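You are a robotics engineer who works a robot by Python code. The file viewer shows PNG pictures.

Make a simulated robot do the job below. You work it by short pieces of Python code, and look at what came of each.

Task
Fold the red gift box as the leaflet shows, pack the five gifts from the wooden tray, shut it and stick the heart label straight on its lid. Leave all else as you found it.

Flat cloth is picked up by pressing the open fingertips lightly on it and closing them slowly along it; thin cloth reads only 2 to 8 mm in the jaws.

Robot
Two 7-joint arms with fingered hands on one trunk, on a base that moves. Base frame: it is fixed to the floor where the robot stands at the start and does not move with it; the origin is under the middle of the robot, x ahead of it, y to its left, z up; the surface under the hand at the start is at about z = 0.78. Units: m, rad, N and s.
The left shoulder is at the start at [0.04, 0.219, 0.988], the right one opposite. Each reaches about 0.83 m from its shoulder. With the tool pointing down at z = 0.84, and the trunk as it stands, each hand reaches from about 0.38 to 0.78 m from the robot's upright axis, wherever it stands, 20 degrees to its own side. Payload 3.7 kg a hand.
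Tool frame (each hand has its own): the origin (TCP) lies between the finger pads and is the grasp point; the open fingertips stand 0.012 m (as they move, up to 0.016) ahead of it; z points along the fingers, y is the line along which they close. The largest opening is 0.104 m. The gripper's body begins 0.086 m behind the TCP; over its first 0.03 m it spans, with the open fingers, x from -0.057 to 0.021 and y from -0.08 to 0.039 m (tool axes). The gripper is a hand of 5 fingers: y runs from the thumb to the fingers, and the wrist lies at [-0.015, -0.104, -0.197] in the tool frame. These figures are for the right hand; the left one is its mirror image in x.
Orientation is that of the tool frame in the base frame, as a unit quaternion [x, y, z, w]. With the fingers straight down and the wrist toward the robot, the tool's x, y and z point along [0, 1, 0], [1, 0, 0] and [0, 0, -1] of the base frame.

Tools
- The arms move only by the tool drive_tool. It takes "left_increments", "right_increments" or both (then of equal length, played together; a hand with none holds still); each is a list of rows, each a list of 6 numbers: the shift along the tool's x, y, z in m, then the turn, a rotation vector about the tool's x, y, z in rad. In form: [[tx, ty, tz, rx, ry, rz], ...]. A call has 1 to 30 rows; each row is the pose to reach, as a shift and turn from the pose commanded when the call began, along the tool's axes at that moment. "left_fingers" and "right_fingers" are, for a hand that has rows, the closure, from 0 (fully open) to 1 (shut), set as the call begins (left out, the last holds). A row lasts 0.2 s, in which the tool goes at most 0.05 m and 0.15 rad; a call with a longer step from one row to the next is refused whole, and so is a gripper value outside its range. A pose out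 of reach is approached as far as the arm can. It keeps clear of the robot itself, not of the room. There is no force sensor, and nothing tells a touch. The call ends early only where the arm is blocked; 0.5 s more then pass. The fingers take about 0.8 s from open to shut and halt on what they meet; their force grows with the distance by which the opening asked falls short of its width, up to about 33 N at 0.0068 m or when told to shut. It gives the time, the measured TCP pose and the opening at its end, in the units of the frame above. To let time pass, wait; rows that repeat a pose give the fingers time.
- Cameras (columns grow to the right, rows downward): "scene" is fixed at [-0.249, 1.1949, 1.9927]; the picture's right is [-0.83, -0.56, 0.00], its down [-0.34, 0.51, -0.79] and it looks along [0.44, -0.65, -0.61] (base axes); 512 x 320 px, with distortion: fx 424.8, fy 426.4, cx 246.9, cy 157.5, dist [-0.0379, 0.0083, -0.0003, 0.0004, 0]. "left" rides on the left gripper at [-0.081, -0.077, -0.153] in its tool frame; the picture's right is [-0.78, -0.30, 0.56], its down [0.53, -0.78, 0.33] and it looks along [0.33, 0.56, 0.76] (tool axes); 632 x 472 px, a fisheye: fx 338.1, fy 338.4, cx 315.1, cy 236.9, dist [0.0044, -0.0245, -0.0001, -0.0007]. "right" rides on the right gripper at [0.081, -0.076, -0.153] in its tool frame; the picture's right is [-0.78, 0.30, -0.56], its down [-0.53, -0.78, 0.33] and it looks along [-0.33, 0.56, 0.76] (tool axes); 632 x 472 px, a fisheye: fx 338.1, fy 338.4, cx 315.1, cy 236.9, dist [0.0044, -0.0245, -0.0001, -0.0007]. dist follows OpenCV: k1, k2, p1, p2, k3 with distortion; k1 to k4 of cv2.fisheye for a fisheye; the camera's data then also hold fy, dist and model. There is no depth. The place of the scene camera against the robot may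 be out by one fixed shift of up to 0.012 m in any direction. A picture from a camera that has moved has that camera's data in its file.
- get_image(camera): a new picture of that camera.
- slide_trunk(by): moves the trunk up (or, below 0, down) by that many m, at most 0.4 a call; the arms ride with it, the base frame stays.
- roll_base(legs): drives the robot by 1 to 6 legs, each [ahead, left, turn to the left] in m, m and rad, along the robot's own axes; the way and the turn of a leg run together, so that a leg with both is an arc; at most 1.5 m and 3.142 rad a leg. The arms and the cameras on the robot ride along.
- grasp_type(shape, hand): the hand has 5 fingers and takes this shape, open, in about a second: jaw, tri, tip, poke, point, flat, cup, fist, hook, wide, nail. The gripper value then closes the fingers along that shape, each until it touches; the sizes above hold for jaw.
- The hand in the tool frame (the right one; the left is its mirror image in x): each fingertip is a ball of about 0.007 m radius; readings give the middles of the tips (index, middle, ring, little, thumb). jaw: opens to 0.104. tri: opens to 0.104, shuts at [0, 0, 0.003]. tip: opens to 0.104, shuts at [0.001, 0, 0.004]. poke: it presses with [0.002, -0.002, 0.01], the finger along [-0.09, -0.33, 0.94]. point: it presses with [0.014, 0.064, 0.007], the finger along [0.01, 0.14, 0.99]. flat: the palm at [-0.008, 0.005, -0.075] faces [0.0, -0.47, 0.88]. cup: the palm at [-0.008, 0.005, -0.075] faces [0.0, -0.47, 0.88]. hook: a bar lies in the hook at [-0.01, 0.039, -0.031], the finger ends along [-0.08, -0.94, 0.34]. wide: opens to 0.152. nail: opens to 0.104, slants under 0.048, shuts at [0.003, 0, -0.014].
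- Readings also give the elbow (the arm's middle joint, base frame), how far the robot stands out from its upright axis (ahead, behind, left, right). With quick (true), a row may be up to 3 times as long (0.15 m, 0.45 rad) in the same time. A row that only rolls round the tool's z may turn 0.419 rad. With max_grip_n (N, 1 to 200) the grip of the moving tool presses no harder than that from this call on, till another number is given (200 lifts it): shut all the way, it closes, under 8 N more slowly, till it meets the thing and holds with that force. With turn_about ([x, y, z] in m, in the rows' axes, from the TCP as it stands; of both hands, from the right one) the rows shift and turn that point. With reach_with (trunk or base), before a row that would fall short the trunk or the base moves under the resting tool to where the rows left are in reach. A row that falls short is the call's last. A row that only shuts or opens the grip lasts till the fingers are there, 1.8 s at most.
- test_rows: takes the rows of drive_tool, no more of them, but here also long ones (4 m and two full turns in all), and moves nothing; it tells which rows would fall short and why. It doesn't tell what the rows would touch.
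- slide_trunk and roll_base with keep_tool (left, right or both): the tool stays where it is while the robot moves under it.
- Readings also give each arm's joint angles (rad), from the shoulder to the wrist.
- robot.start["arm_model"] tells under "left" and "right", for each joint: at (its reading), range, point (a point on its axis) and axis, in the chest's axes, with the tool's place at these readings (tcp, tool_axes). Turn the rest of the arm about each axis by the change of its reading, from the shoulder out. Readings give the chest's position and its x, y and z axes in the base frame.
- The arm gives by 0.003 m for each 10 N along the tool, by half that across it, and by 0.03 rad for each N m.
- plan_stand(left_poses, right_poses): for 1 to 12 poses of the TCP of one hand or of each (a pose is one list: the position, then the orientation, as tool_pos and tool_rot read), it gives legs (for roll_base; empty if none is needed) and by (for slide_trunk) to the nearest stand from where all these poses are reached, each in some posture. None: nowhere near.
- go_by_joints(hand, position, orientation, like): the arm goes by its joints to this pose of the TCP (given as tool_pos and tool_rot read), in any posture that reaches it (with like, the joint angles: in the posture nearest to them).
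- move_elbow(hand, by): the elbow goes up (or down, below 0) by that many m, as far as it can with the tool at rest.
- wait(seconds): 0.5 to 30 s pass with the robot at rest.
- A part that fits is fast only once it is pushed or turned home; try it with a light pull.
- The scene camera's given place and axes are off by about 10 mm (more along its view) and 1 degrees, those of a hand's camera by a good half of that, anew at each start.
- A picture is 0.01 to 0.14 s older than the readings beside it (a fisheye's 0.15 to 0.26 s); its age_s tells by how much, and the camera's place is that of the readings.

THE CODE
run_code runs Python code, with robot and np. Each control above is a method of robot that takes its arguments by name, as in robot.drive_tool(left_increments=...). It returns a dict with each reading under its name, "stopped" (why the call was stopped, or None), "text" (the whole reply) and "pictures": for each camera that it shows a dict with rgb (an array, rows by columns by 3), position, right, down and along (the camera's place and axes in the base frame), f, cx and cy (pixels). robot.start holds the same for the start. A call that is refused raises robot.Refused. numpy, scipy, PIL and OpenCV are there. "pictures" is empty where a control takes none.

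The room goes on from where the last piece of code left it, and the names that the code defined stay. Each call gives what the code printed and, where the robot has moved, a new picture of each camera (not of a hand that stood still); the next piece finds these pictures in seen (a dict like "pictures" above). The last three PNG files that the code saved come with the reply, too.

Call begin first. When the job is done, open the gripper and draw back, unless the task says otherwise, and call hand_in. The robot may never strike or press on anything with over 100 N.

Request:
begin()

```text
The code runs in /workdir/runs/start0.
t: 0.0
left_tool_pos: [0.5879, 0.0366, 0.9894]
left_tool_rot: [0.707, 0.708, 0.0, -0.001]
left_grip_width: 0.1035
left_shape: jaw
left_fingertips: [[-0.0059, 0.057, 0.0035], [0.0117, 0.0582, 0.0048], [0.0287, 0.0597, -0.0003], [0.0426, 0.0573, -0.019], [0.0003, -0.0594, 0.0017]]
left_joint angles: [1.522, 0.068, -0.723, 1.278, 0.613, -1.918, 0.709]
left_elbow: [0.3587, 0.2276, 0.9863]
right_tool_pos: [0.3726, -0.3693, 1.0225]
right_tool_rot: [0.707, 0.707, -0.001, 0.0]
right_grip_width: 0.1036
right_shape: jaw
right_fingertips: [[0.0056, 0.0581, 0.0023], [-0.0113, 0.0594, 0.0034], [-0.0288, 0.0582, 0.0002], [-0.0431, 0.0573, -0.0189], [-0.0002, -0.0586, 0.0019]]
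right_joint angles: [0.325, 2.056, 0.19, 2.002, 1.936, -1.243, 0.496]
right_elbow: [0.0119, -0.4982, 1.1364]
trunk travel left (down, up): [-0.225, 0.246]
robot x, y, heading: [-0.0028, 0.0005, -0.002]
stands out: [0.665, 0.428, 0.3, 0.577]
chest position: [0.0012, -0.0014, 0.9869]
chest axes: [[1.0, 0.0, -0.001], [0.0, 1.0, 0.0017], [0.001, -0.0017, 1.0]]
at 0 s; pictures: scene, right, left
```

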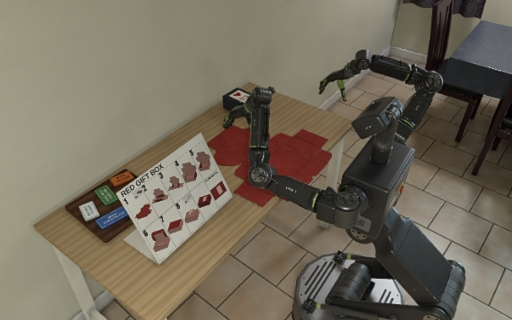

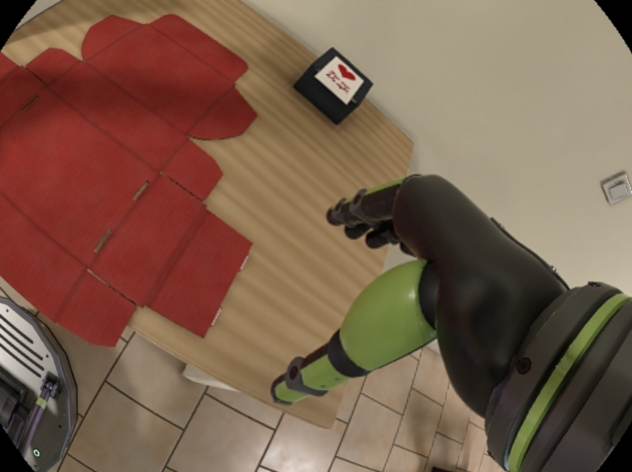

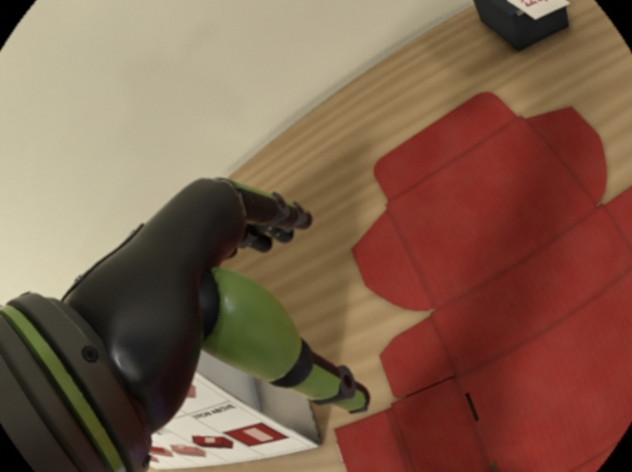

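```python
import json, cv2
from PIL import Image
s=robot.start
for k,v in s.items():
    if k!='pictures': print(k, v if k!='text' else '')
for c,p in s['pictures'].items():
    print(c,{k:v for k,v in p.items() if k!='rgb'})
im=s['pictures']['scene']['rgb']
Image.fromarray(im[60:300,30:370]).resize((340*4,240*4),Image.LANCZOS).save('a.png')
import os; print(os.getcwd(), os.listdir('.'))
```

```text
stopped None
text 
t 0.0
left_tool_pos [0.5879, 0.0366, 0.9894]
left_tool_rot [0.707, 0.708, 0.0, -0.001]
left_grip_width 0.1035
left_shape jaw
left_fingertips [[-0.0059, 0.057, 0.0035], [0.0117, 0.0582, 0.0048], [0.0287, 0.0597, -0.0003], [0.0426, 0.0573, -0.019], [0.0003, -0.0594, 0.0017]]
left_joint angles [1.522, 0.068, -0.723, 1.278, 0.613, -1.918, 0.709]
left_elbow [0.3587, 0.2276, 0.9863]
right_tool_pos [0.3726, -0.3693, 1.0225]
right_tool_rot [0.707, 0.707, -0.001, 0.0]
right_grip_width 0.1036
right_shape jaw
right_fingertips [[0.0056, 0.0581, 0.0023], [-0.0113, 0.0594, 0.0034], [-0.0288, 0.0582, 0.0002], [-0.0431, 0.0573, -0.0189], [-0.0002, -0.0586, 0.0019]]
right_joint angles [0.325, 2.056, 0.19, 2.002, 1.936, -1.243, 0.496]
right_elbow [0.0119, -0.4982, 1.1364]
trunk travel left (down, up) [-0.225, 0.246]
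robot x, y, heading [-0.0028, 0.0005, -0.002]
stands out [0.665, 0.428, 0.3, 0.577]
chest position [0.0012, -0.0014, 0.9869]
chest axes [[1.0, 0.0, -0.001], [0.0, 1.0, 0.0017], [0.001, -0.0017, 1.0]]
arm_model {'left': {'at': [1.5221, 0.06859, -0.72204, 1.27845, 0.61313, -1.91794, 0.70895], 'range': [[-1.15192, 2.96706], [-0.40143, 2.56563], [-2.56563, 2.56563], [0.03491, 2.51327], [-2.86234, 2.86234], [-2.00713, 2.00713], [-3.00197, 3.00197]], 'point': [[0.0391, 0.1523, 0.0004], [0.0391, 0.2209, 0.0002], [0.1339, 0.2274, -0.0043], [0.3568, 0.2294, 0.0001], [0.4096, 0.1773, 0.0607], [0.4822, 0.0558, 0.2007], [0.5153, 0.0556, 0.1568]], 'axis': [[0.0, -1.0, 0.0017], [0.0477, 0.0017, 0.9989], [-0.9965, -0.0684, 0.0477], [0.0198, -0.7499, -0.6613], [-0.3648, 0.6104, -0.7031], [-0.5195, -0.7601, -0.3904], [-0.6025, 0.0019, 0.7981]], 'slides': [False, False, False, False, False, False, False], 'tcp': [0.5868, 0.0403, 0.0036], 'tool_axes': [[-0.0001, 1.0, -0.0025], [1.0, 0.0001, 0.0009], [0.0009, -0.0025, -1.0]]}, 'right': {'at': [0.32463, 2.0553, 0.19024, 2.00137, 1.93487, -1.2425, 0.49498], 'range': [[-1.15192, 2.96706], [-0.40143, 2.56563], [-2.56563, 2.56563], [0.03491, 2.51327], [-2.86234, 2.86234], [-2.00713, 2.00713], [-3.00197, 3.00197]], 'point': [[0.0391, -0.1489, 0.0009], [0.0391, -0.2174, 0.001], [0.0249, -0.3016, 0.0431], [0.0094, -0.4961, 0.1509], [0.0945, -0.4693, 0.1858], [0.2655, -0.3797, 0.2345], [0.2987, -0.3799, 0.1907]], 'axis': [[0.0, -1.0, 0.0017], [-0.9475, -0.0006, -0.3198], [-0.1489, -0.8841, 0.4429], [-0.4571, 0.4587, 0.762], [0.859, 0.4498, 0.2445], [0.3782, -0.8795, 0.289], [0.6035, -0.0024, -0.7973]], 'slides': [False, False, False, False, False, False, False], 'tcp': [0.3704, -0.3653, 0.0375], 'tool_axes': [[0.0005, 1.0, -0.0026], [1.0, -0.0005, 0.0022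], [0.0022, -0.0026, -1.0]]}}
scene {'position': array([-0.249 ,  1.1949,  1.9927]), 'right': array([-0.8288, -0.5595,  0.    ]), 'down': array([-0.3441,  0.5097, -0.7885]), 'along': array([ 0.4412, -0.6536, -0.615 ]), 'f': 424.8, 'cx': 246.9, 'cy': 157.5, 'fy': 426.4, 'dist': array([-0.0379,  0.0083, -0.0003,  0.0004,  0.    ]), 'model': 'radial', 'age_s': 0.09}
right {'position': array([ 0.2961, -0.2883,  1.1765]), 'right': array([ 0.2966, -0.7763,  0.5562]), 'down': array([-0.7764, -0.5351, -0.3329]), 'along': array([ 0.556 , -0.3332, -0.7615]), 'f': 338.1, 'cx': 315.1, 'cy': 236.9, 'fy': 338.4, 'dist': array([ 0.0044, -0.0245, -0.0001, -0.0007]), 'model': 'fisheye', 'age_s': 0.216}
left {'position': array([ 0.5126, -0.0453,  1.1426]), 'right': array([-0.295 , -0.7755, -0.5581]), 'down': array([-0.7778,  0.5341, -0.331 ]), 'along': array([ 0.5549,  0.3365, -0.7609]), 'f': 338.1, 'cx': 315.1, 'cy': 236.9, 'fy': 338.4, 'dist': array([ 0.0044, -0.0245, -0.0001, -0.0007]), 'model': 'fisheye', 'age_s': 0.208}
/workdir/runs/start0 ['now.json', '.link', '.new', 'a.png', '.mark', '.shown', 'printed.txt', 'pics']
at 0 s; pictures: a.png
```

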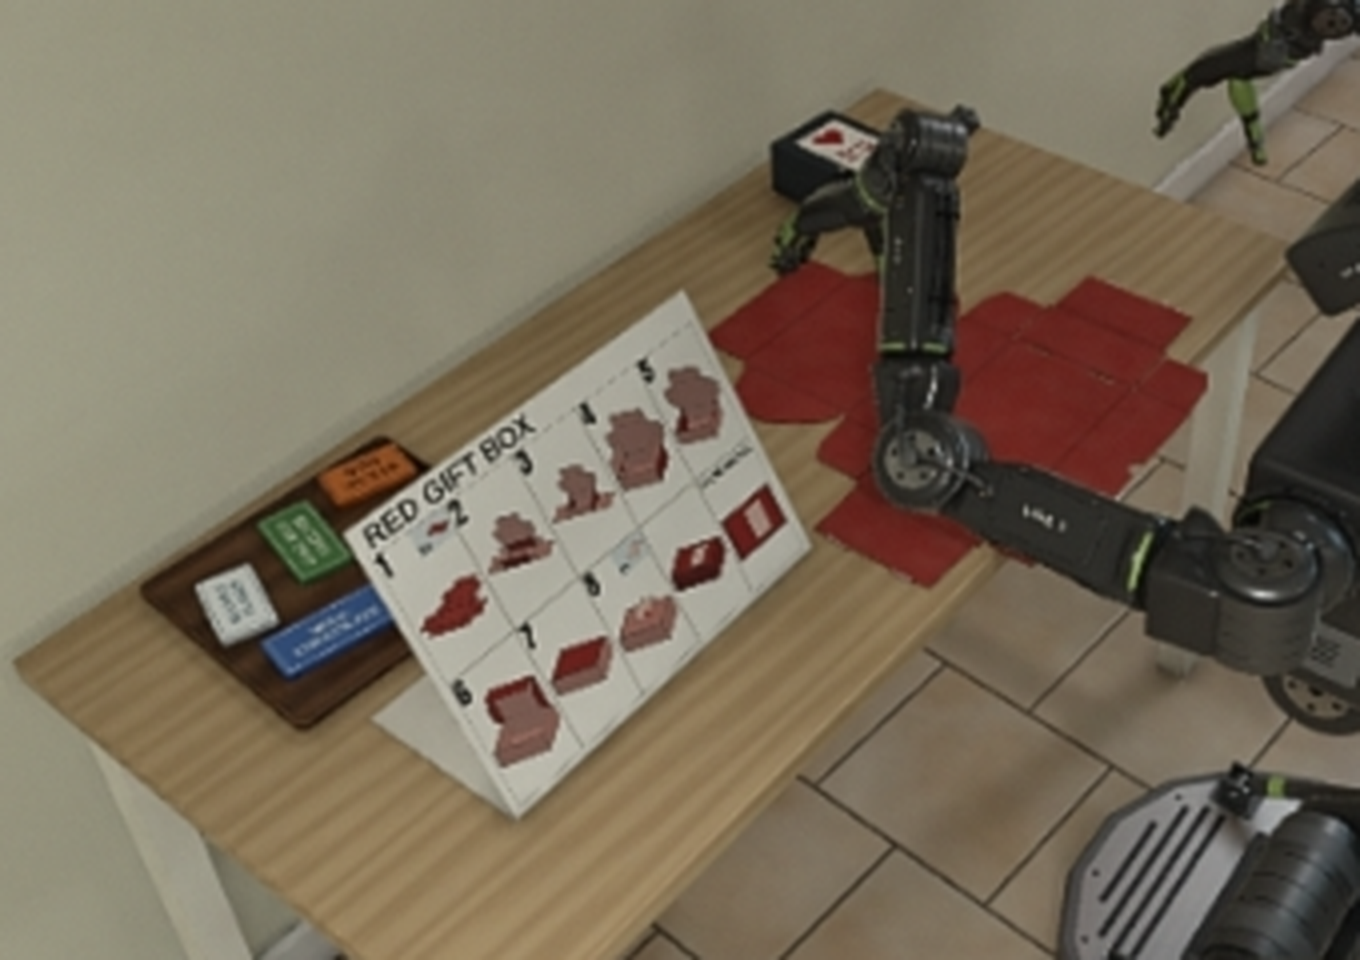

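```python
lib = r'''
import numpy as np, cv2, json
from PIL import Image, ImageDraw
from scipy.spatial.transform import Rotation as Rot
np.set_printoptions(precision=4,suppress=True,linewidth=160)
def A(*a): return np.array(a if len(a)>1 else a[0],float)
def unit(v): v=np.array(v,float); return v/np.linalg.norm(v)
def camR(p): return np.array([p['right'],p['down'],p['along']],float).T
def Kof(p): return np.array([[p['f'],0,p['cx']],[0,p.get('fy',p['f']),p['cy']],[0,0,1.]])
def proj(p,P):
    P=np.atleast_2d(np.array(P,float)); X=(P-p['position'])@camR(p)
    if p['model']=='fisheye':
        r=np.hypot(X[:,0],X[:,1]); th=np.arctan2(r,X[:,2]); k=p['dist']
        td=th*(1+k[0]*th**2+k[1]*th**4+k[2]*th**6+k[3]*th**8)
        td=np.where(th>1.5,th*5,td)
        s=td/np.maximum(r,1e-9)
        return np.c_[p['cx']+p['f']*X[:,0]*s,p['cy']+p['fy']*X[:,1]*s]
    x=X[:,0]/X[:,2]; y=X[:,1]/X[:,2]; k1,k2,p1,p2,k3=p['dist']; r2=x*x+y*y
    d=1+k1*r2+k2*r2**2+k3*r2**3
    return np.c_[p['cx']+p['f']*(x*d+2*p1*x*y+p2*(r2+2*x*x)),p['cy']+p['fy']*(y*d+p1*(r2+2*y*y)+2*p2*x*y)]
def ray(p,uv):
    uv=np.atleast_2d(np.array(uv,float))
    if p['model']=='fisheye':
        x=(uv[:,0]-p['cx'])/p['f']; y=(uv[:,1]-p['cy'])/p['fy']; td=np.hypot(x,y); th=td.copy(); k=p['dist']
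        for i in range(20): th=td/(1+k[0]*th**2+k[1]*th**4+k[2]*th**6+k[3]*th**8)
        s=np.sin(th)/np.maximum(td,1e-9); X=np.c_[x*s,y*s,np.cos(th)]
    else:
        n=cv2.undistortPoints(uv.reshape(-1,1,2),Kof(p),np.array(p['dist'],float)).reshape(-1,2); X=np.c_[n,np.ones(len(n))]
    d=X@camR(p).T
    return d/np.linalg.norm(d,axis=1,keepdims=True)
def onz(p,uv,z=0.78):
    d=ray(p,uv); t=(z-p['position'][2])/d[:,2]
    return p['position']+d*t[:,None]
def onplane(p,uv,P0,n):
    d=ray(p,uv); t=((np.array(P0)-p['position'])@n)/(d@n)
    return p['position']+d*t[:,None]
def tri(obs):
    M=np.zeros((3,3)); b=np.zeros(3); L=[]
    for p,uv in obs:
        d=ray(p,uv)[0]; N=np.eye(3)-np.outer(d,d); M+=N; b+=N@p['position']; L.append((N,p['position']))
    X=np.linalg.solve(M,b)
    return X,[round(float(np.linalg.norm(N@(X-o))),4) for N,o in L]
def rect(p,O,U,V,w,h):
    # picture of plane: pixel (i,j)-> O+U*i+V*j
    j,i=np.mgrid[0:h,0:w]; P=A(O)+i.reshape(-1,1)*A(U)+j.reshape(-1,1)*A(V)
    uv=proj(p,P).reshape(h,w,2).astype(np.float32)
    return cv2.remap(np.ascontiguousarray(p['rgb']),uv[...,0],uv[...,1],cv2.INTER_CUBIC)
def top(p,x0,x1,y0,y1,z=0.78,res=0.0006,grid=0.05):
    w=int((y1-y0)/res); h=int((x1-x0)/res)
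    im=rect(p,[x1,y1,z],[0,-res,0],[-res,0,0],w,h)
    if grid:
        for x in np.arange(np.ceil(x0/grid)*grid,x1,grid):
            r=int(round((x1-x)/res)); cv2.line(im,(0,r),(12,r),(255,255,0),1); cv2.putText(im,'%.2f'%x,(14,r+4),0,0.4,(255,255,0),1)
            for y in np.arange(np.ceil(y0/grid)*grid,y1,grid):
                c=int(round((y1-y)/res)); cv2.drawMarker(im,(c,r),(0,255,255),cv2.MARKER_CROSS,5,1)
        for y in np.arange(np.ceil(y0/grid)*grid,y1,grid):
            c=int(round((y1-y)/res)); cv2.line(im,(c,0),(c,12),(255,255,0),1); cv2.putText(im,'%.2f'%y,(c-16,24),0,0.4,(255,255,0),1)
    return im
def pinview(p,target,fov=60,w=900,h=700,up=(0,0,1)):
    z=unit(A(target)-p['position']); x=unit(np.cross(z,up)); y=np.cross(z,x); f=w/2/np.tan(np.radians(fov/2))
    q=dict(position=p['position'],right=x,down=y,along=z,f=f,fy=f,cx=w/2,cy=h/2,dist=np.zeros(5),model='radial')
    q['rgb']=rect(p,p['position']+z-x*w/2/f-y*h/2/f,x/f,y/f,w,h)
    return q
def save(im,n='a.png'): Image.fromarray(np.ascontiguousarray(im)).save(n)
def crop(p,x0,y0,x1,y1,k=3,n=None):
    im=p['rgb'] if isinstance(p,dict) else p
    o=np.array(Image.fromarray(np.ascontiguousarray(im[y0:y1,x0:x1])).resize(((x1-x0)*k,(y1-y0)*k),Image.LANCZOS))
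    if n: save(o,n)
    return o
'''
open('lib.py','w').write(lib); exec(lib)
sc=s['pictures']['scene']
def sp(u,v): return [30+(u+.5)/4-.5,60+(v+.5)/4-.5]
print('leaflet bottom',onz(sc,[sp(515,818),sp(810,548),sp(372,718)]))
print('tray',onz(sc,[sp(142,590),sp(385,437),sp(303,725)]))
print('table',onz(sc,[sp(15,662),sp(878,90),sp(1285,250),sp(740,800)]))
save(top(s['pictures']['right'],0.2,0.95,-0.6,0.3,res=0.0008),'a.png')
save(top(s['pictures']['left'],0.2,0.95,-0.6,0.3,res=0.0008),'b.png')
save(top(sc,0.2,1.0,-0.6,0.9,res=0.0012,grid=0.1),'c.png')
```

```text
leaflet bottom [[0.5389 0.5857 0.78  ]
 [0.5245 0.1587 0.78  ]
 [0.7296 0.5764 0.78  ]]
tray [[1.0507 0.5907 0.78  ]
 [1.0262 0.2798 0.78  ]
 [0.7766 0.6189 0.78  ]]
table [[ 1.0712  0.7246  0.78  ]
 [ 1.0205 -0.7096  0.78  ]
 [ 0.3392 -0.6441  0.78  ]
 [ 0.3868  0.4583  0.78  ]]
at 0 s; pictures: a.png, b.png, c.png
```

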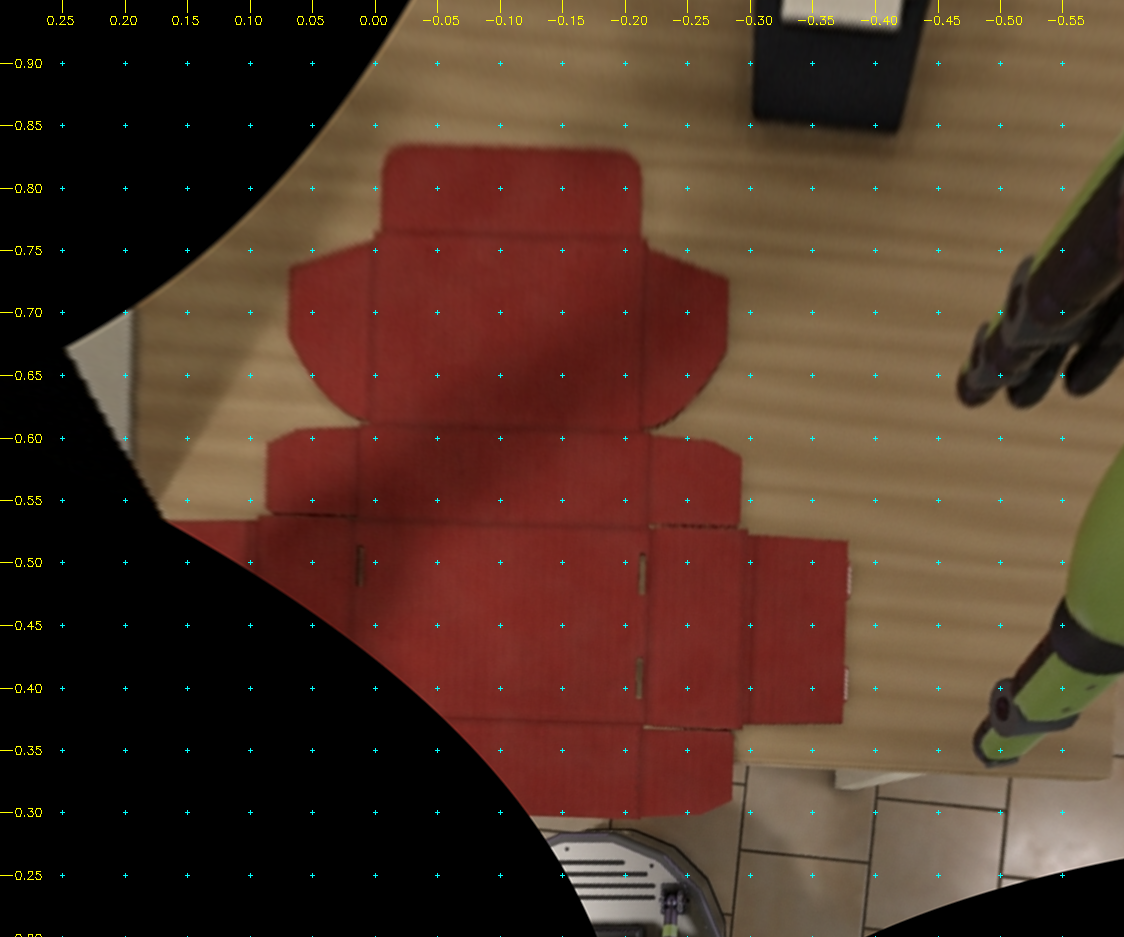

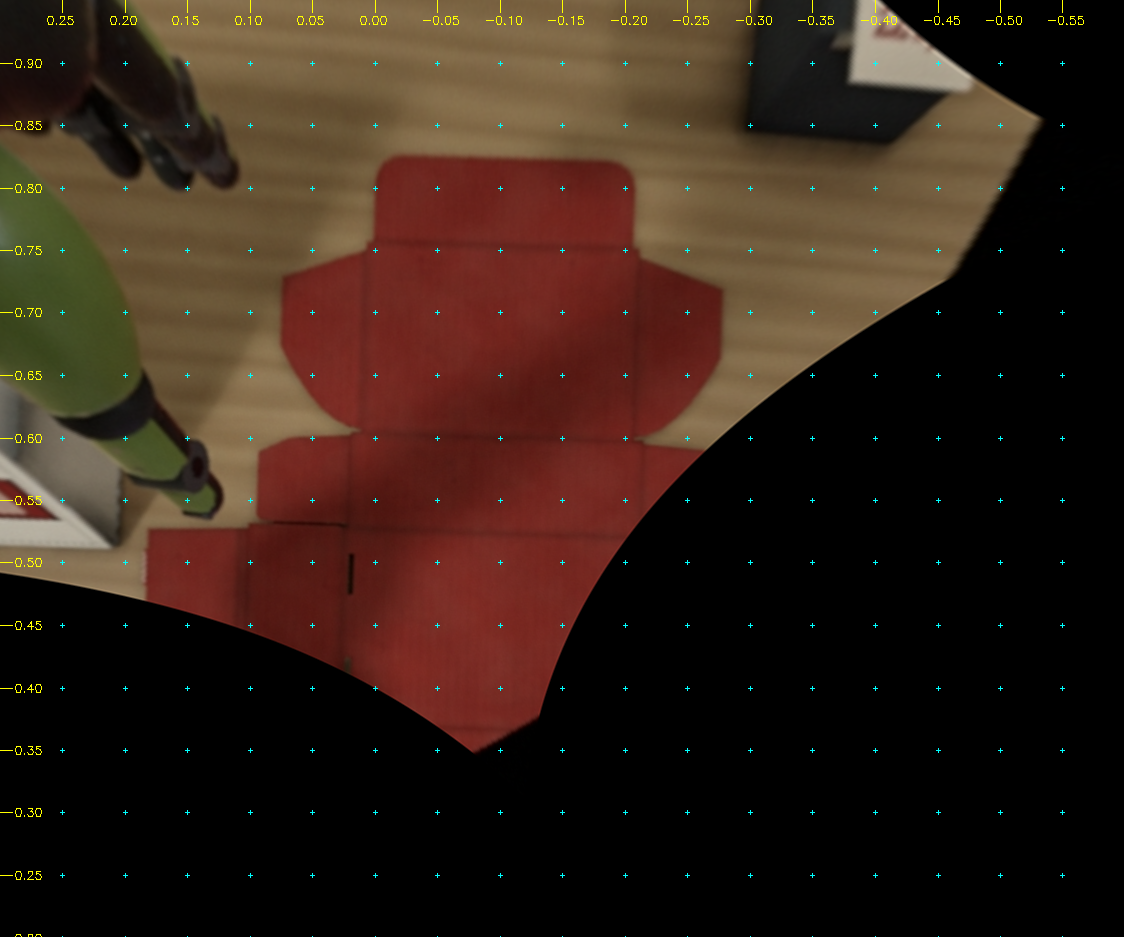

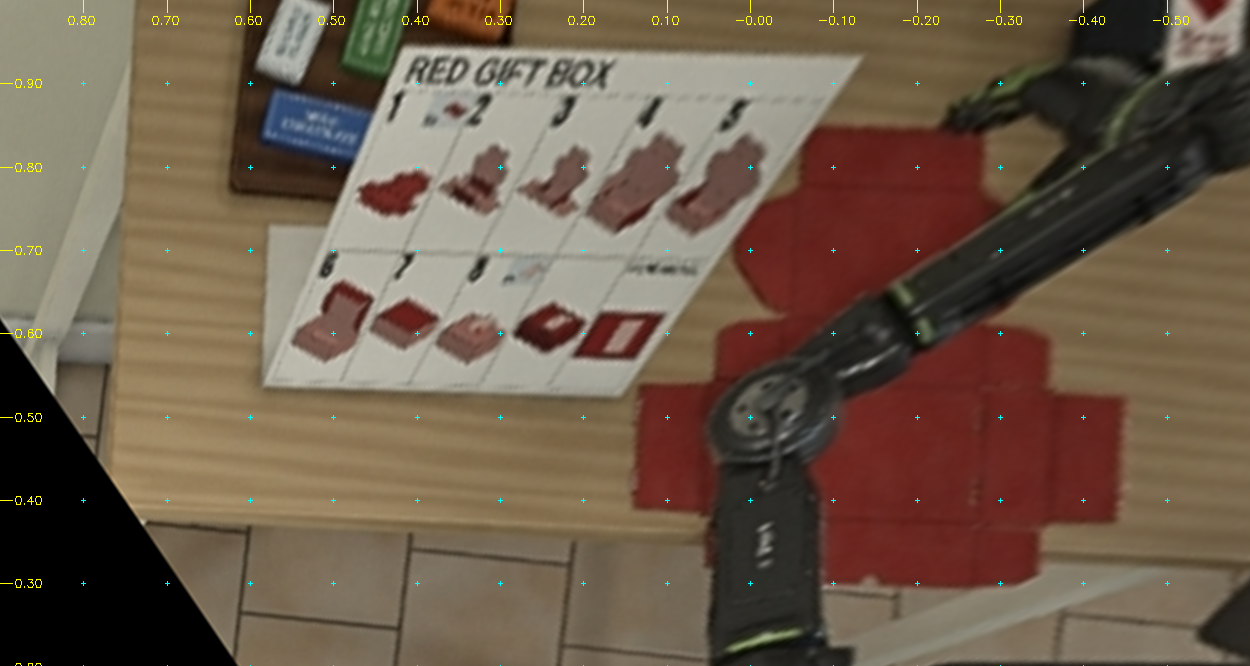

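```python
import time
lib2 = r'''
from scipy.spatial.transform import Slerp
def Q(q): return Rot.from_quat(q).as_matrix()
def toq(R): return Rot.from_matrix(R).as_quat().tolist()
def Rx(d): return Rot.from_euler('x',d,degrees=True).as_matrix()
def Ry(d): return Rot.from_euler('y',d,degrees=True).as_matrix()
def Rz(d): return Rot.from_euler('z',d,degrees=True).as_matrix()
def Rax(a,d): return Rot.from_rotvec(unit(a)*np.radians(d)).as_matrix()
DOWN=np.array([[0,1,0],[1,0,0],[0,0,-1.]]).T
def frame(z,y):
    z=unit(z); y=A(y); y=unit(y-z*(y@z)); return np.array([np.cross(y,z),y,z]).T
HS=('left','right')
def meas(h,r=None):
    r=r or ST['last']; return A(r[h+'_tool_pos']),Q(r[h+'_tool_rot'])
def note(r):
    ST['last']=r
    return r
def sync(h=None):
    for k in ([h] if h else HS): CMD[k]=meas(k)
def tips(h):
    p,R=meas(h); return p+A(ST['last'][h+'_fingertips'])@R.T
def status(hs=HS):
    r=ST['last']
    for h in hs:
        p,R=meas(h); e=p-CMD[h][0]; ea=Rot.from_matrix(R@CMD[h][1].T).as_rotvec()
        print(h,'pos',p,'err mm',np.round(e*1000,1),'ang',np.round(np.degrees(ea),1),'w',r[h+'_grip_width'],'q',np.round(r[h+'_joint angles'],2),'el',np.round(r[h+'_elbow'],2))
    if r['stopped']: print('STOPPED',r['stopped'])
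def ang(Ra,Rb): return np.linalg.norm(Rot.from_matrix(Ra.T@Rb).as_rotvec())
def lerp(a,b,t):
    return a[0]+(b[0]-a[0])*t, a[1]@Rot.from_rotvec(Rot.from_matrix(a[1].T@b[1]).as_rotvec()*t).as_matrix()
def norm_wps(h,w):
    if w is None: return None
    if isinstance(w,tuple): w=[w]
    out=[]; cur=CMD[h]
    for p,R in w:
        cur=(cur[0] if p is None else A(p), cur[1] if R is None else R); out.append(cur)
    return out
def dense(W,v,wv):
    hs=list(W); n=len(W[hs[0]]); assert all(len(W[h])==n for h in hs)
    out={h:[] for h in hs}; cur={h:CMD[h] for h in hs}
    for i in range(n):
        k=max(max(np.linalg.norm(W[h][i][0]-cur[h][0])/v, ang(W[h][i][1],cur[h][1])/wv) for h in hs); k=max(1,int(np.ceil(k-1e-6)))
        for h in hs:
            out[h]+= [lerp(cur[h],W[h][i],(j+1)/k) for j in range(k)]; cur[h]=W[h][i]
    return out
def rows(h,poses):
    p0,R0=CMD[h]
    return [list(map(float,np.r_[R0.T@(p-p0),Rot.from_matrix(R0.T@R).as_rotvec()])) for p,R in poses]
def move(L=None,R=None,v=0.03,wv=0.12,lf=None,rf=None,quiet=False,**kw):
    W={h:norm_wps(h,w) for h,w in (('left',L),('right',R)) if w is not None}
    D=dense(W,v,wv); n=len(next(iter(D.values()))); i=0
    while i<n:
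        m=min(30,n-i)
        # keep the turn within one call under ~2.8 rad
        for h in D:
            while ang(CMD[h][1],D[h][i+m-1][1])>2.8 or any(ang(CMD[h][1],D[h][i+j][1])>2.9 for j in range(m)): m-=1
        a={h+'_increments':rows(h,D[h][i:i+m]) for h in D}
        if i==0:
            if lf is not None: a['left_fingers']=float(lf)
            if rf is not None: a['right_fingers']=float(rf)
        r=note(robot.drive_tool(**a,**kw))
        for h in D: CMD[h]=D[h][i+m-1]
        if r['stopped']:
            print('STOPPED:',r['stopped']); print(r['text'][:600]); status(list(D)); 
            for h in D: sync(h)
            return False
        i+=m
    if not quiet: status(list(D))
    return True
def fingers(h,c,n=1,**kw):
    w=[(None,None)]*n
    return move(L=w if h=='left' else None,R=w if h=='right' else None,lf=c if h=='left' else None,rf=c if h=='right' else None,**kw)
def mv(h,w,f=None,**kw):
    return move(L=w,lf=f,**kw) if h=='left' else move(R=w,rf=f,**kw)
def test(h,w):
    w=norm_wps(h,w)
    r=robot.test_rows(**{h+'_increments':rows(h,w)}); return r['text']
def shape(h,s): note(robot.grasp_type(shape=s,hand=h))
def gj(h,p,R,like=None):
    a=dict(hand=h,position=list(map(float,p)),orientation=toq(R))
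    if like is not None: a['like']=list(map(float,like))
    r=note(robot.go_by_joints(**a)); 
    CMD[h]=(A(p),R); status([h])
    if r['stopped']: sync(h)
def pic(c):
    r=robot.get_image(camera=c); return r['pictures'][c]
CAMT={'left':A(-0.081,-0.077,-0.153),'right':A(0.081,-0.076,-0.153)}
'''
open('lib2.py','w').write(lib2); exec(lib2)
ST={'last':s}; CMD={}; sync()
P0=s['pictures']
print(test('left',[([0.5,0.05,1.1],DOWN),([0.42,0.3,1.1],DOWN)]))
print(test('left',[([0.5,0.05,1.1],DOWN),([0.44,0.42,1.02],DOWN)]))
```

```text
every row is in reach
left fingertips at the last pose, as now bent (base frame): [[0.478, 0.296, 1.098], [0.479, 0.313, 1.097], [0.48, 0.33, 1.101], [0.477, 0.345, 1.12], [0.361, 0.302, 1.099]]
every row is in reach
left fingertips at the last pose, as now bent (base frame): [[0.498, 0.415, 1.018], [0.499, 0.432, 1.017], [0.5, 0.449, 1.021], [0.497, 0.464, 1.039], [0.381, 0.422, 1.018]]
at 0 s; pictures: scene
```

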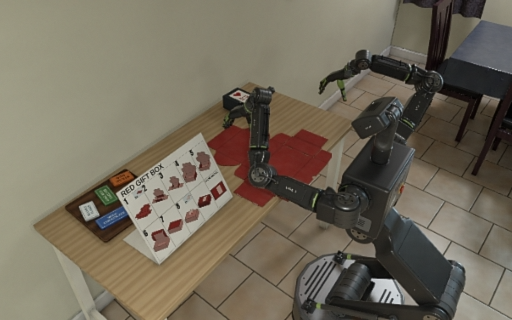

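```python
move(L=[([0.48,0.05,1.08],DOWN),([0.42,0.46,1.03],DOWN)],v=0.04)
p=pic('left'); V1=p
save(pinview(p,[0.6,0.39,0.88],fov=85,w=1200,h=900)['rgb'])
```

```text
left pos [0.4203 0.4612 1.0291] err mm [ 0.3  1.2 -0.9] ang [ 0.  -0.2  0. ] w 0.1037 q [ 1.89  1.37 -1.11  1.64  1.52 -1.72  0.25] el [0.11 0.53 1.02]
at 4 s; pictures: scene, left, a.png
```

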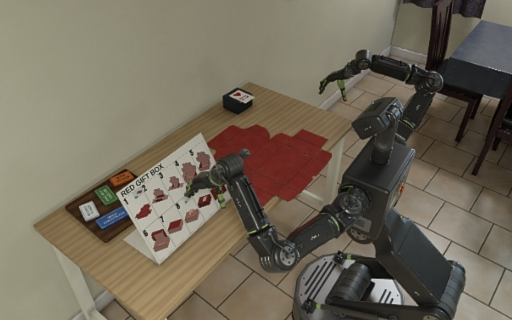

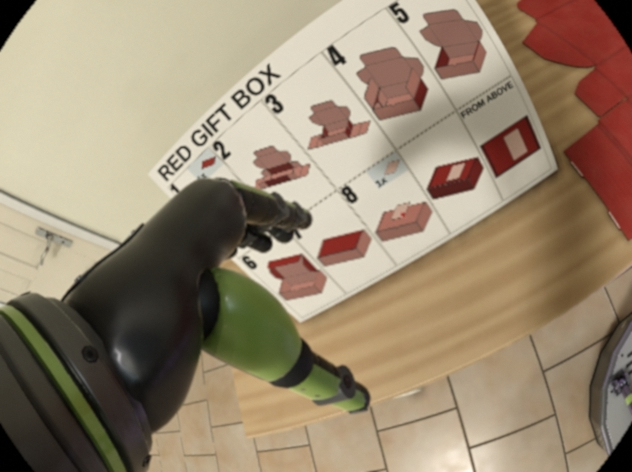

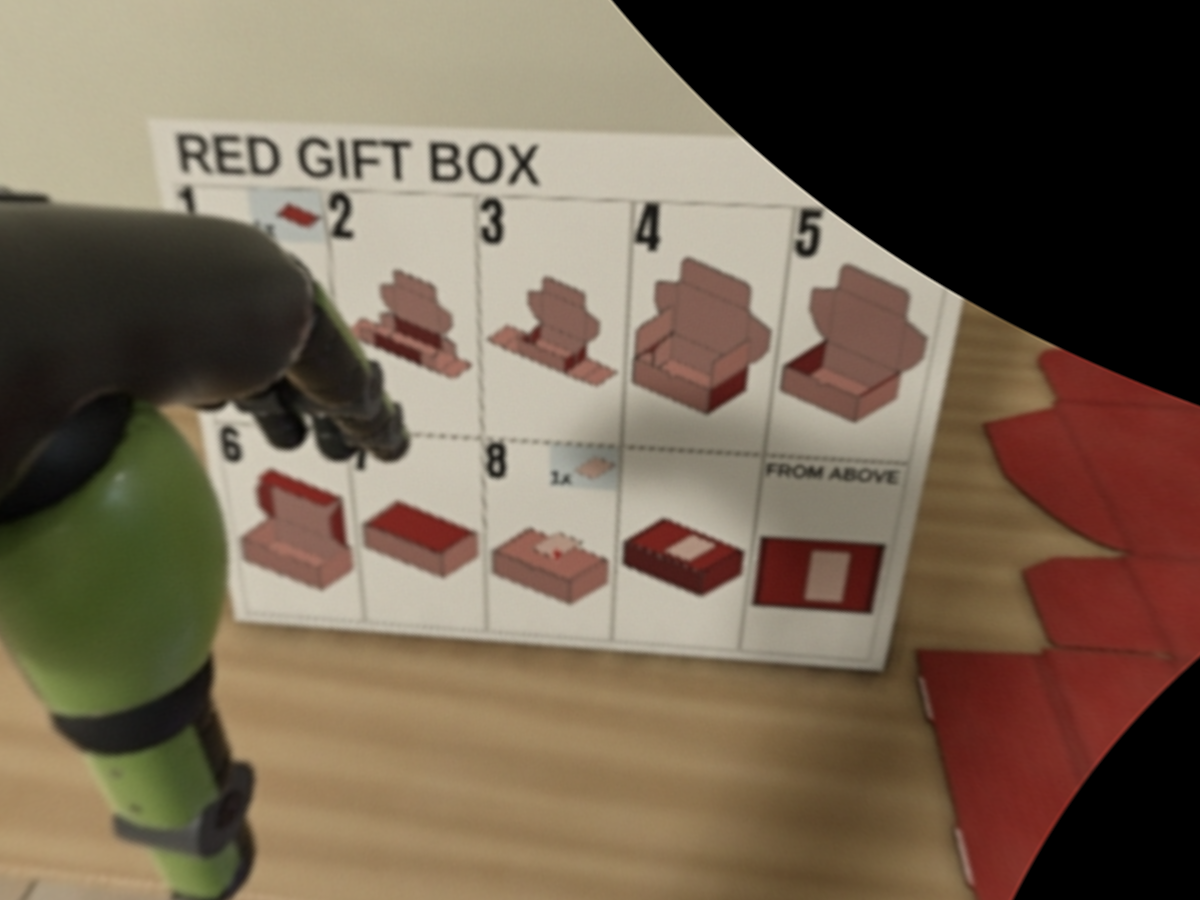

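```python
move(L=[([0.43,0.58,0.97],DOWN)],v=0.04)
p=pic('left'); V2=p
save(pinview(p,[0.6,0.42,0.88],fov=85,w=1200,h=900)['rgb'])
print(onz(V1,[[303,321],[556,171]]))
```

```text
left pos [0.4302 0.5827 0.9688] err mm [ 0.2  2.7 -1.2] ang [-0.2 -0.2 -0.2] w 0.1037 q [ 1.74  1.46 -1.13  1.32  1.53 -1.52 -0.15] el [0.09 0.53 1.  ]
[[0.5255 0.6223 0.78  ]
 [0.5101 0.2126 0.78  ]]
at 5 s; pictures: scene, left, a.png
```

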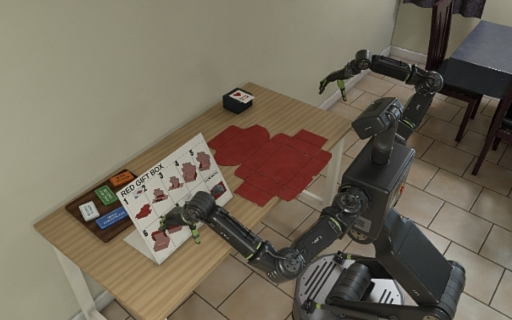

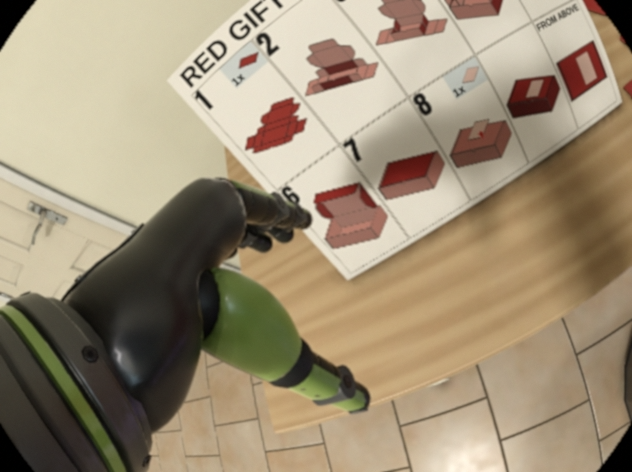

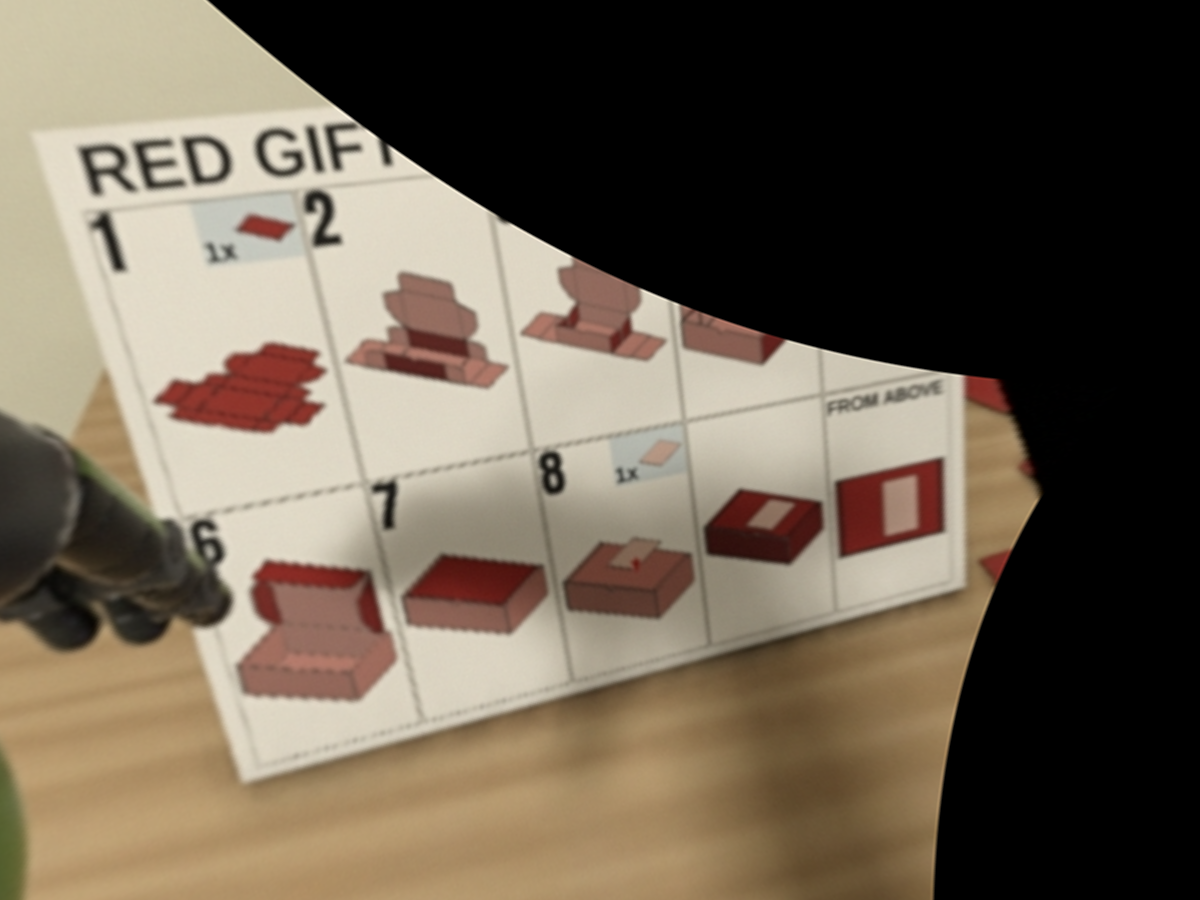

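```python
BL=tri([(V1,[303,321]),(V2,[349,279])]); BR=tri([(V1,[556,171]),(V2,[622,102])]); TL=tri([(V1,[148,173]),(V2,[168,80])])
print(BL,BR,TL)
U=unit(BR[0]-BL[0]); Vv=TL[0]-BL[0]; print(np.linalg.norm(Vv),np.linalg.norm(BR[0]-BL[0]))
def leaf(p,res=0.0003): return rect(p,TL[0],U*res,-unit(Vv)*res,int(0.42/res),int(0.29/res))
save(leaf(V1),'a.png'); save(leaf(V2),'b.png')
```

```text
(array([0.5348, 0.6337, 0.762 ]), [0.001, 0.001]) (array([0.5078, 0.2158, 0.7877]), [0.0008, 0.0008]) (array([0.681 , 0.6258, 1.0361]), [0.0002, 0.0002])
0.3107560974821086 0.4196323238769823
at 5 s; pictures: a.png, b.png
```

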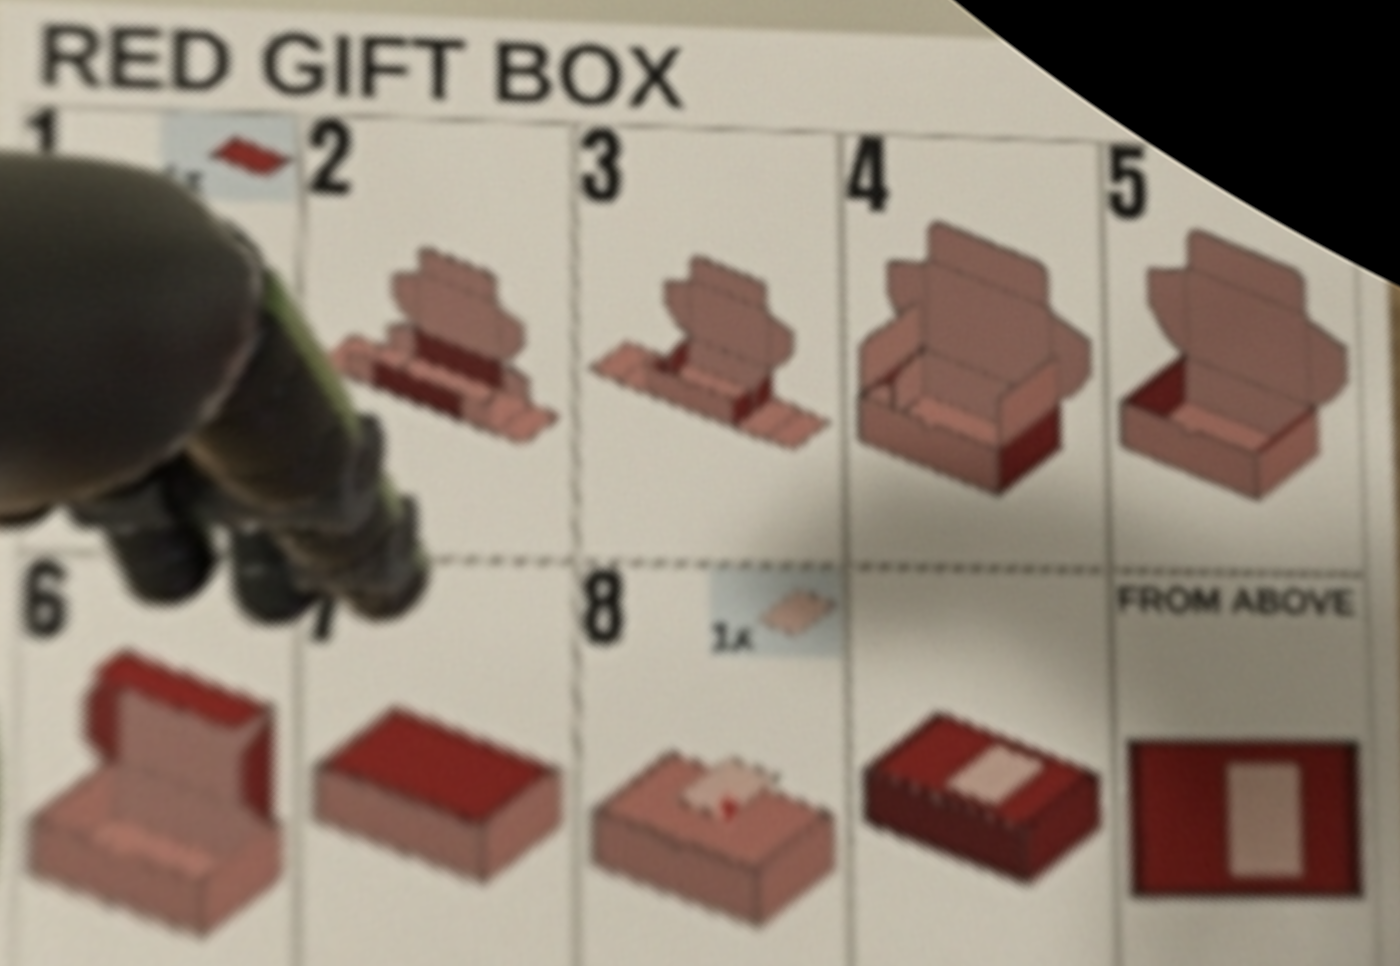

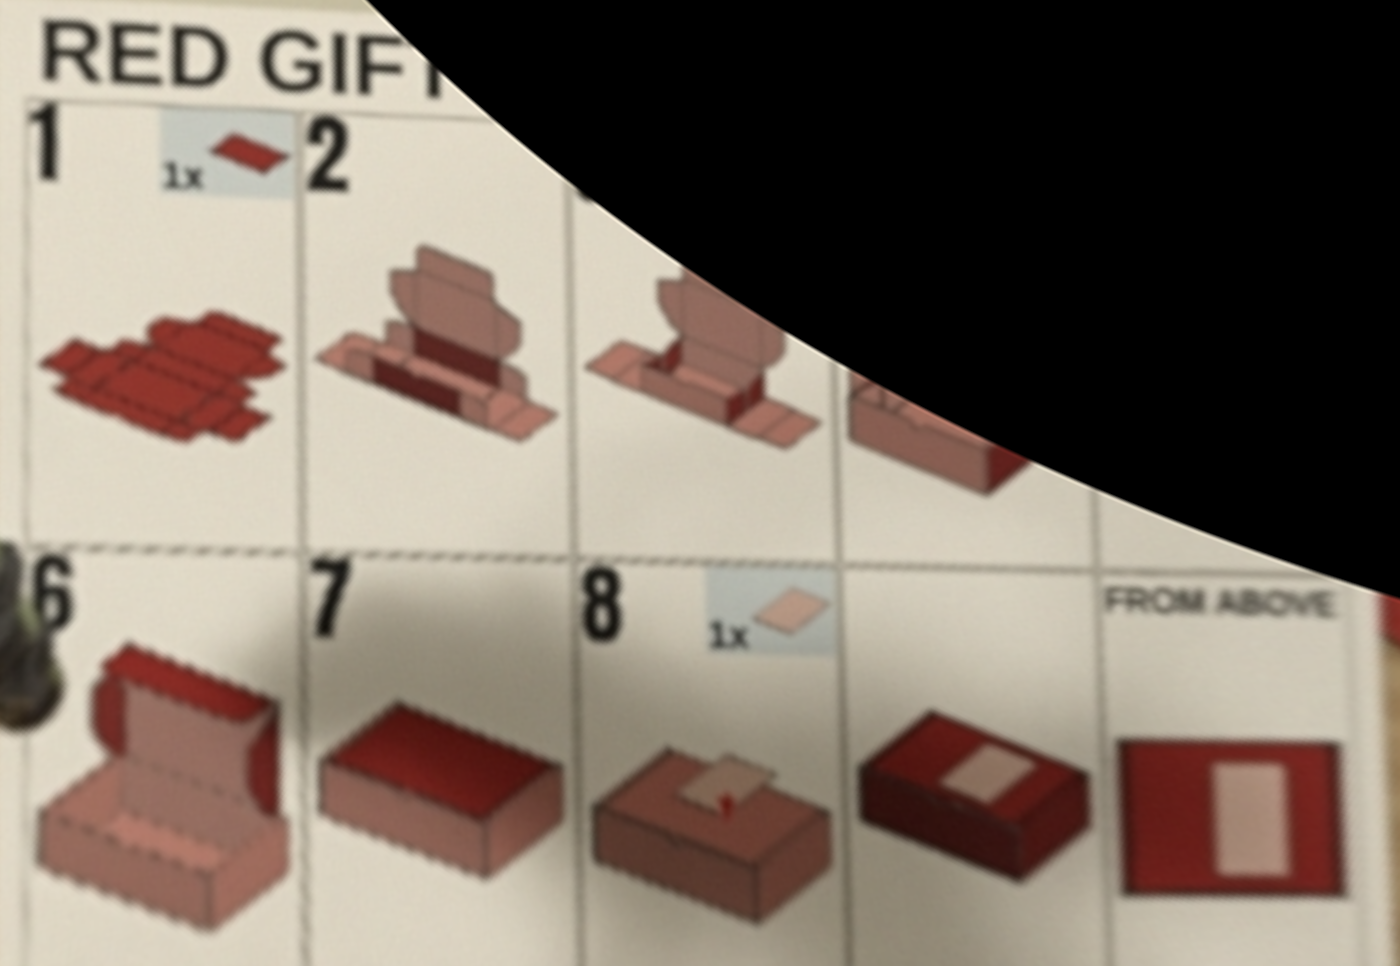

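```python
move(L=[([0.43,0.36,0.95],DOWN)],v=0.04)
V3=pic('left')
move(L=[([0.46,0.40,1.08],DOWN)],v=0.04)
V4=pic('left')
save(leaf(V3)[500:,700:].repeat(2,0).repeat(2,1),'a.png'); save(leaf(V4),'b.png')
print(test('left',[([0.47,0.45,1.2],DOWN),([0.64,0.5,1.2],DOWN@Rx(-20))]))
print(test('left',[([0.47,0.45,1.2],DOWN),([0.62,0.5,1.2],DOWN)]))
```

```text
left pos [0.4305 0.3618 0.9502] err mm [0.5 1.8 0.2] ang [ 0.  -0.2  0. ] w 0.1037 q [ 1.7   1.39 -1.16  2.02  1.44 -1.52  0.61] el [0.11 0.53 1.01]
left pos [0.4605 0.4023 1.0812] err mm [0.5 2.3 1.2] ang [-0.2  0.  -0.2] w 0.1037 q [ 1.92  1.12 -1.04  1.53  1.43 -1.82  0.36] el [0.18 0.5  1.06]
left hand would fall short: row 2 (row 2: the arm is stretched; short by 0.064 m and 0.122 rad; the last pose is in reach with the trunk moved by 0.15 m; with reach_with the robot looks for a place from which the rows are in reach)
left fingertips at the last pose, as now bent (base frame): [[0.696, 0.495, 1.218], [0.697, 0.512, 1.217], [0.697, 0.529, 1.221], [0.687, 0.544, 1.238], [0.585, 0.502, 1.179]]
left hand would fall short: row 2 (row 2: the arm is stretched; short by 0.106 m and 0.0 rad; the last pose is in reach with the trunk moved by 0.2 m; with reach_with the robot looks for a place from which the rows are in reach)
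left fingertips at the last pose, as now bent (base frame): [[0.678, 0.495, 1.198], [0.679, 0.512, 1.197], [0.68, 0.529, 1.201], [0.677, 0.544, 1.22], [0.561, 0.502, 1.199]]
at 8 s; pictures: scene, left, a.png, b.png
```

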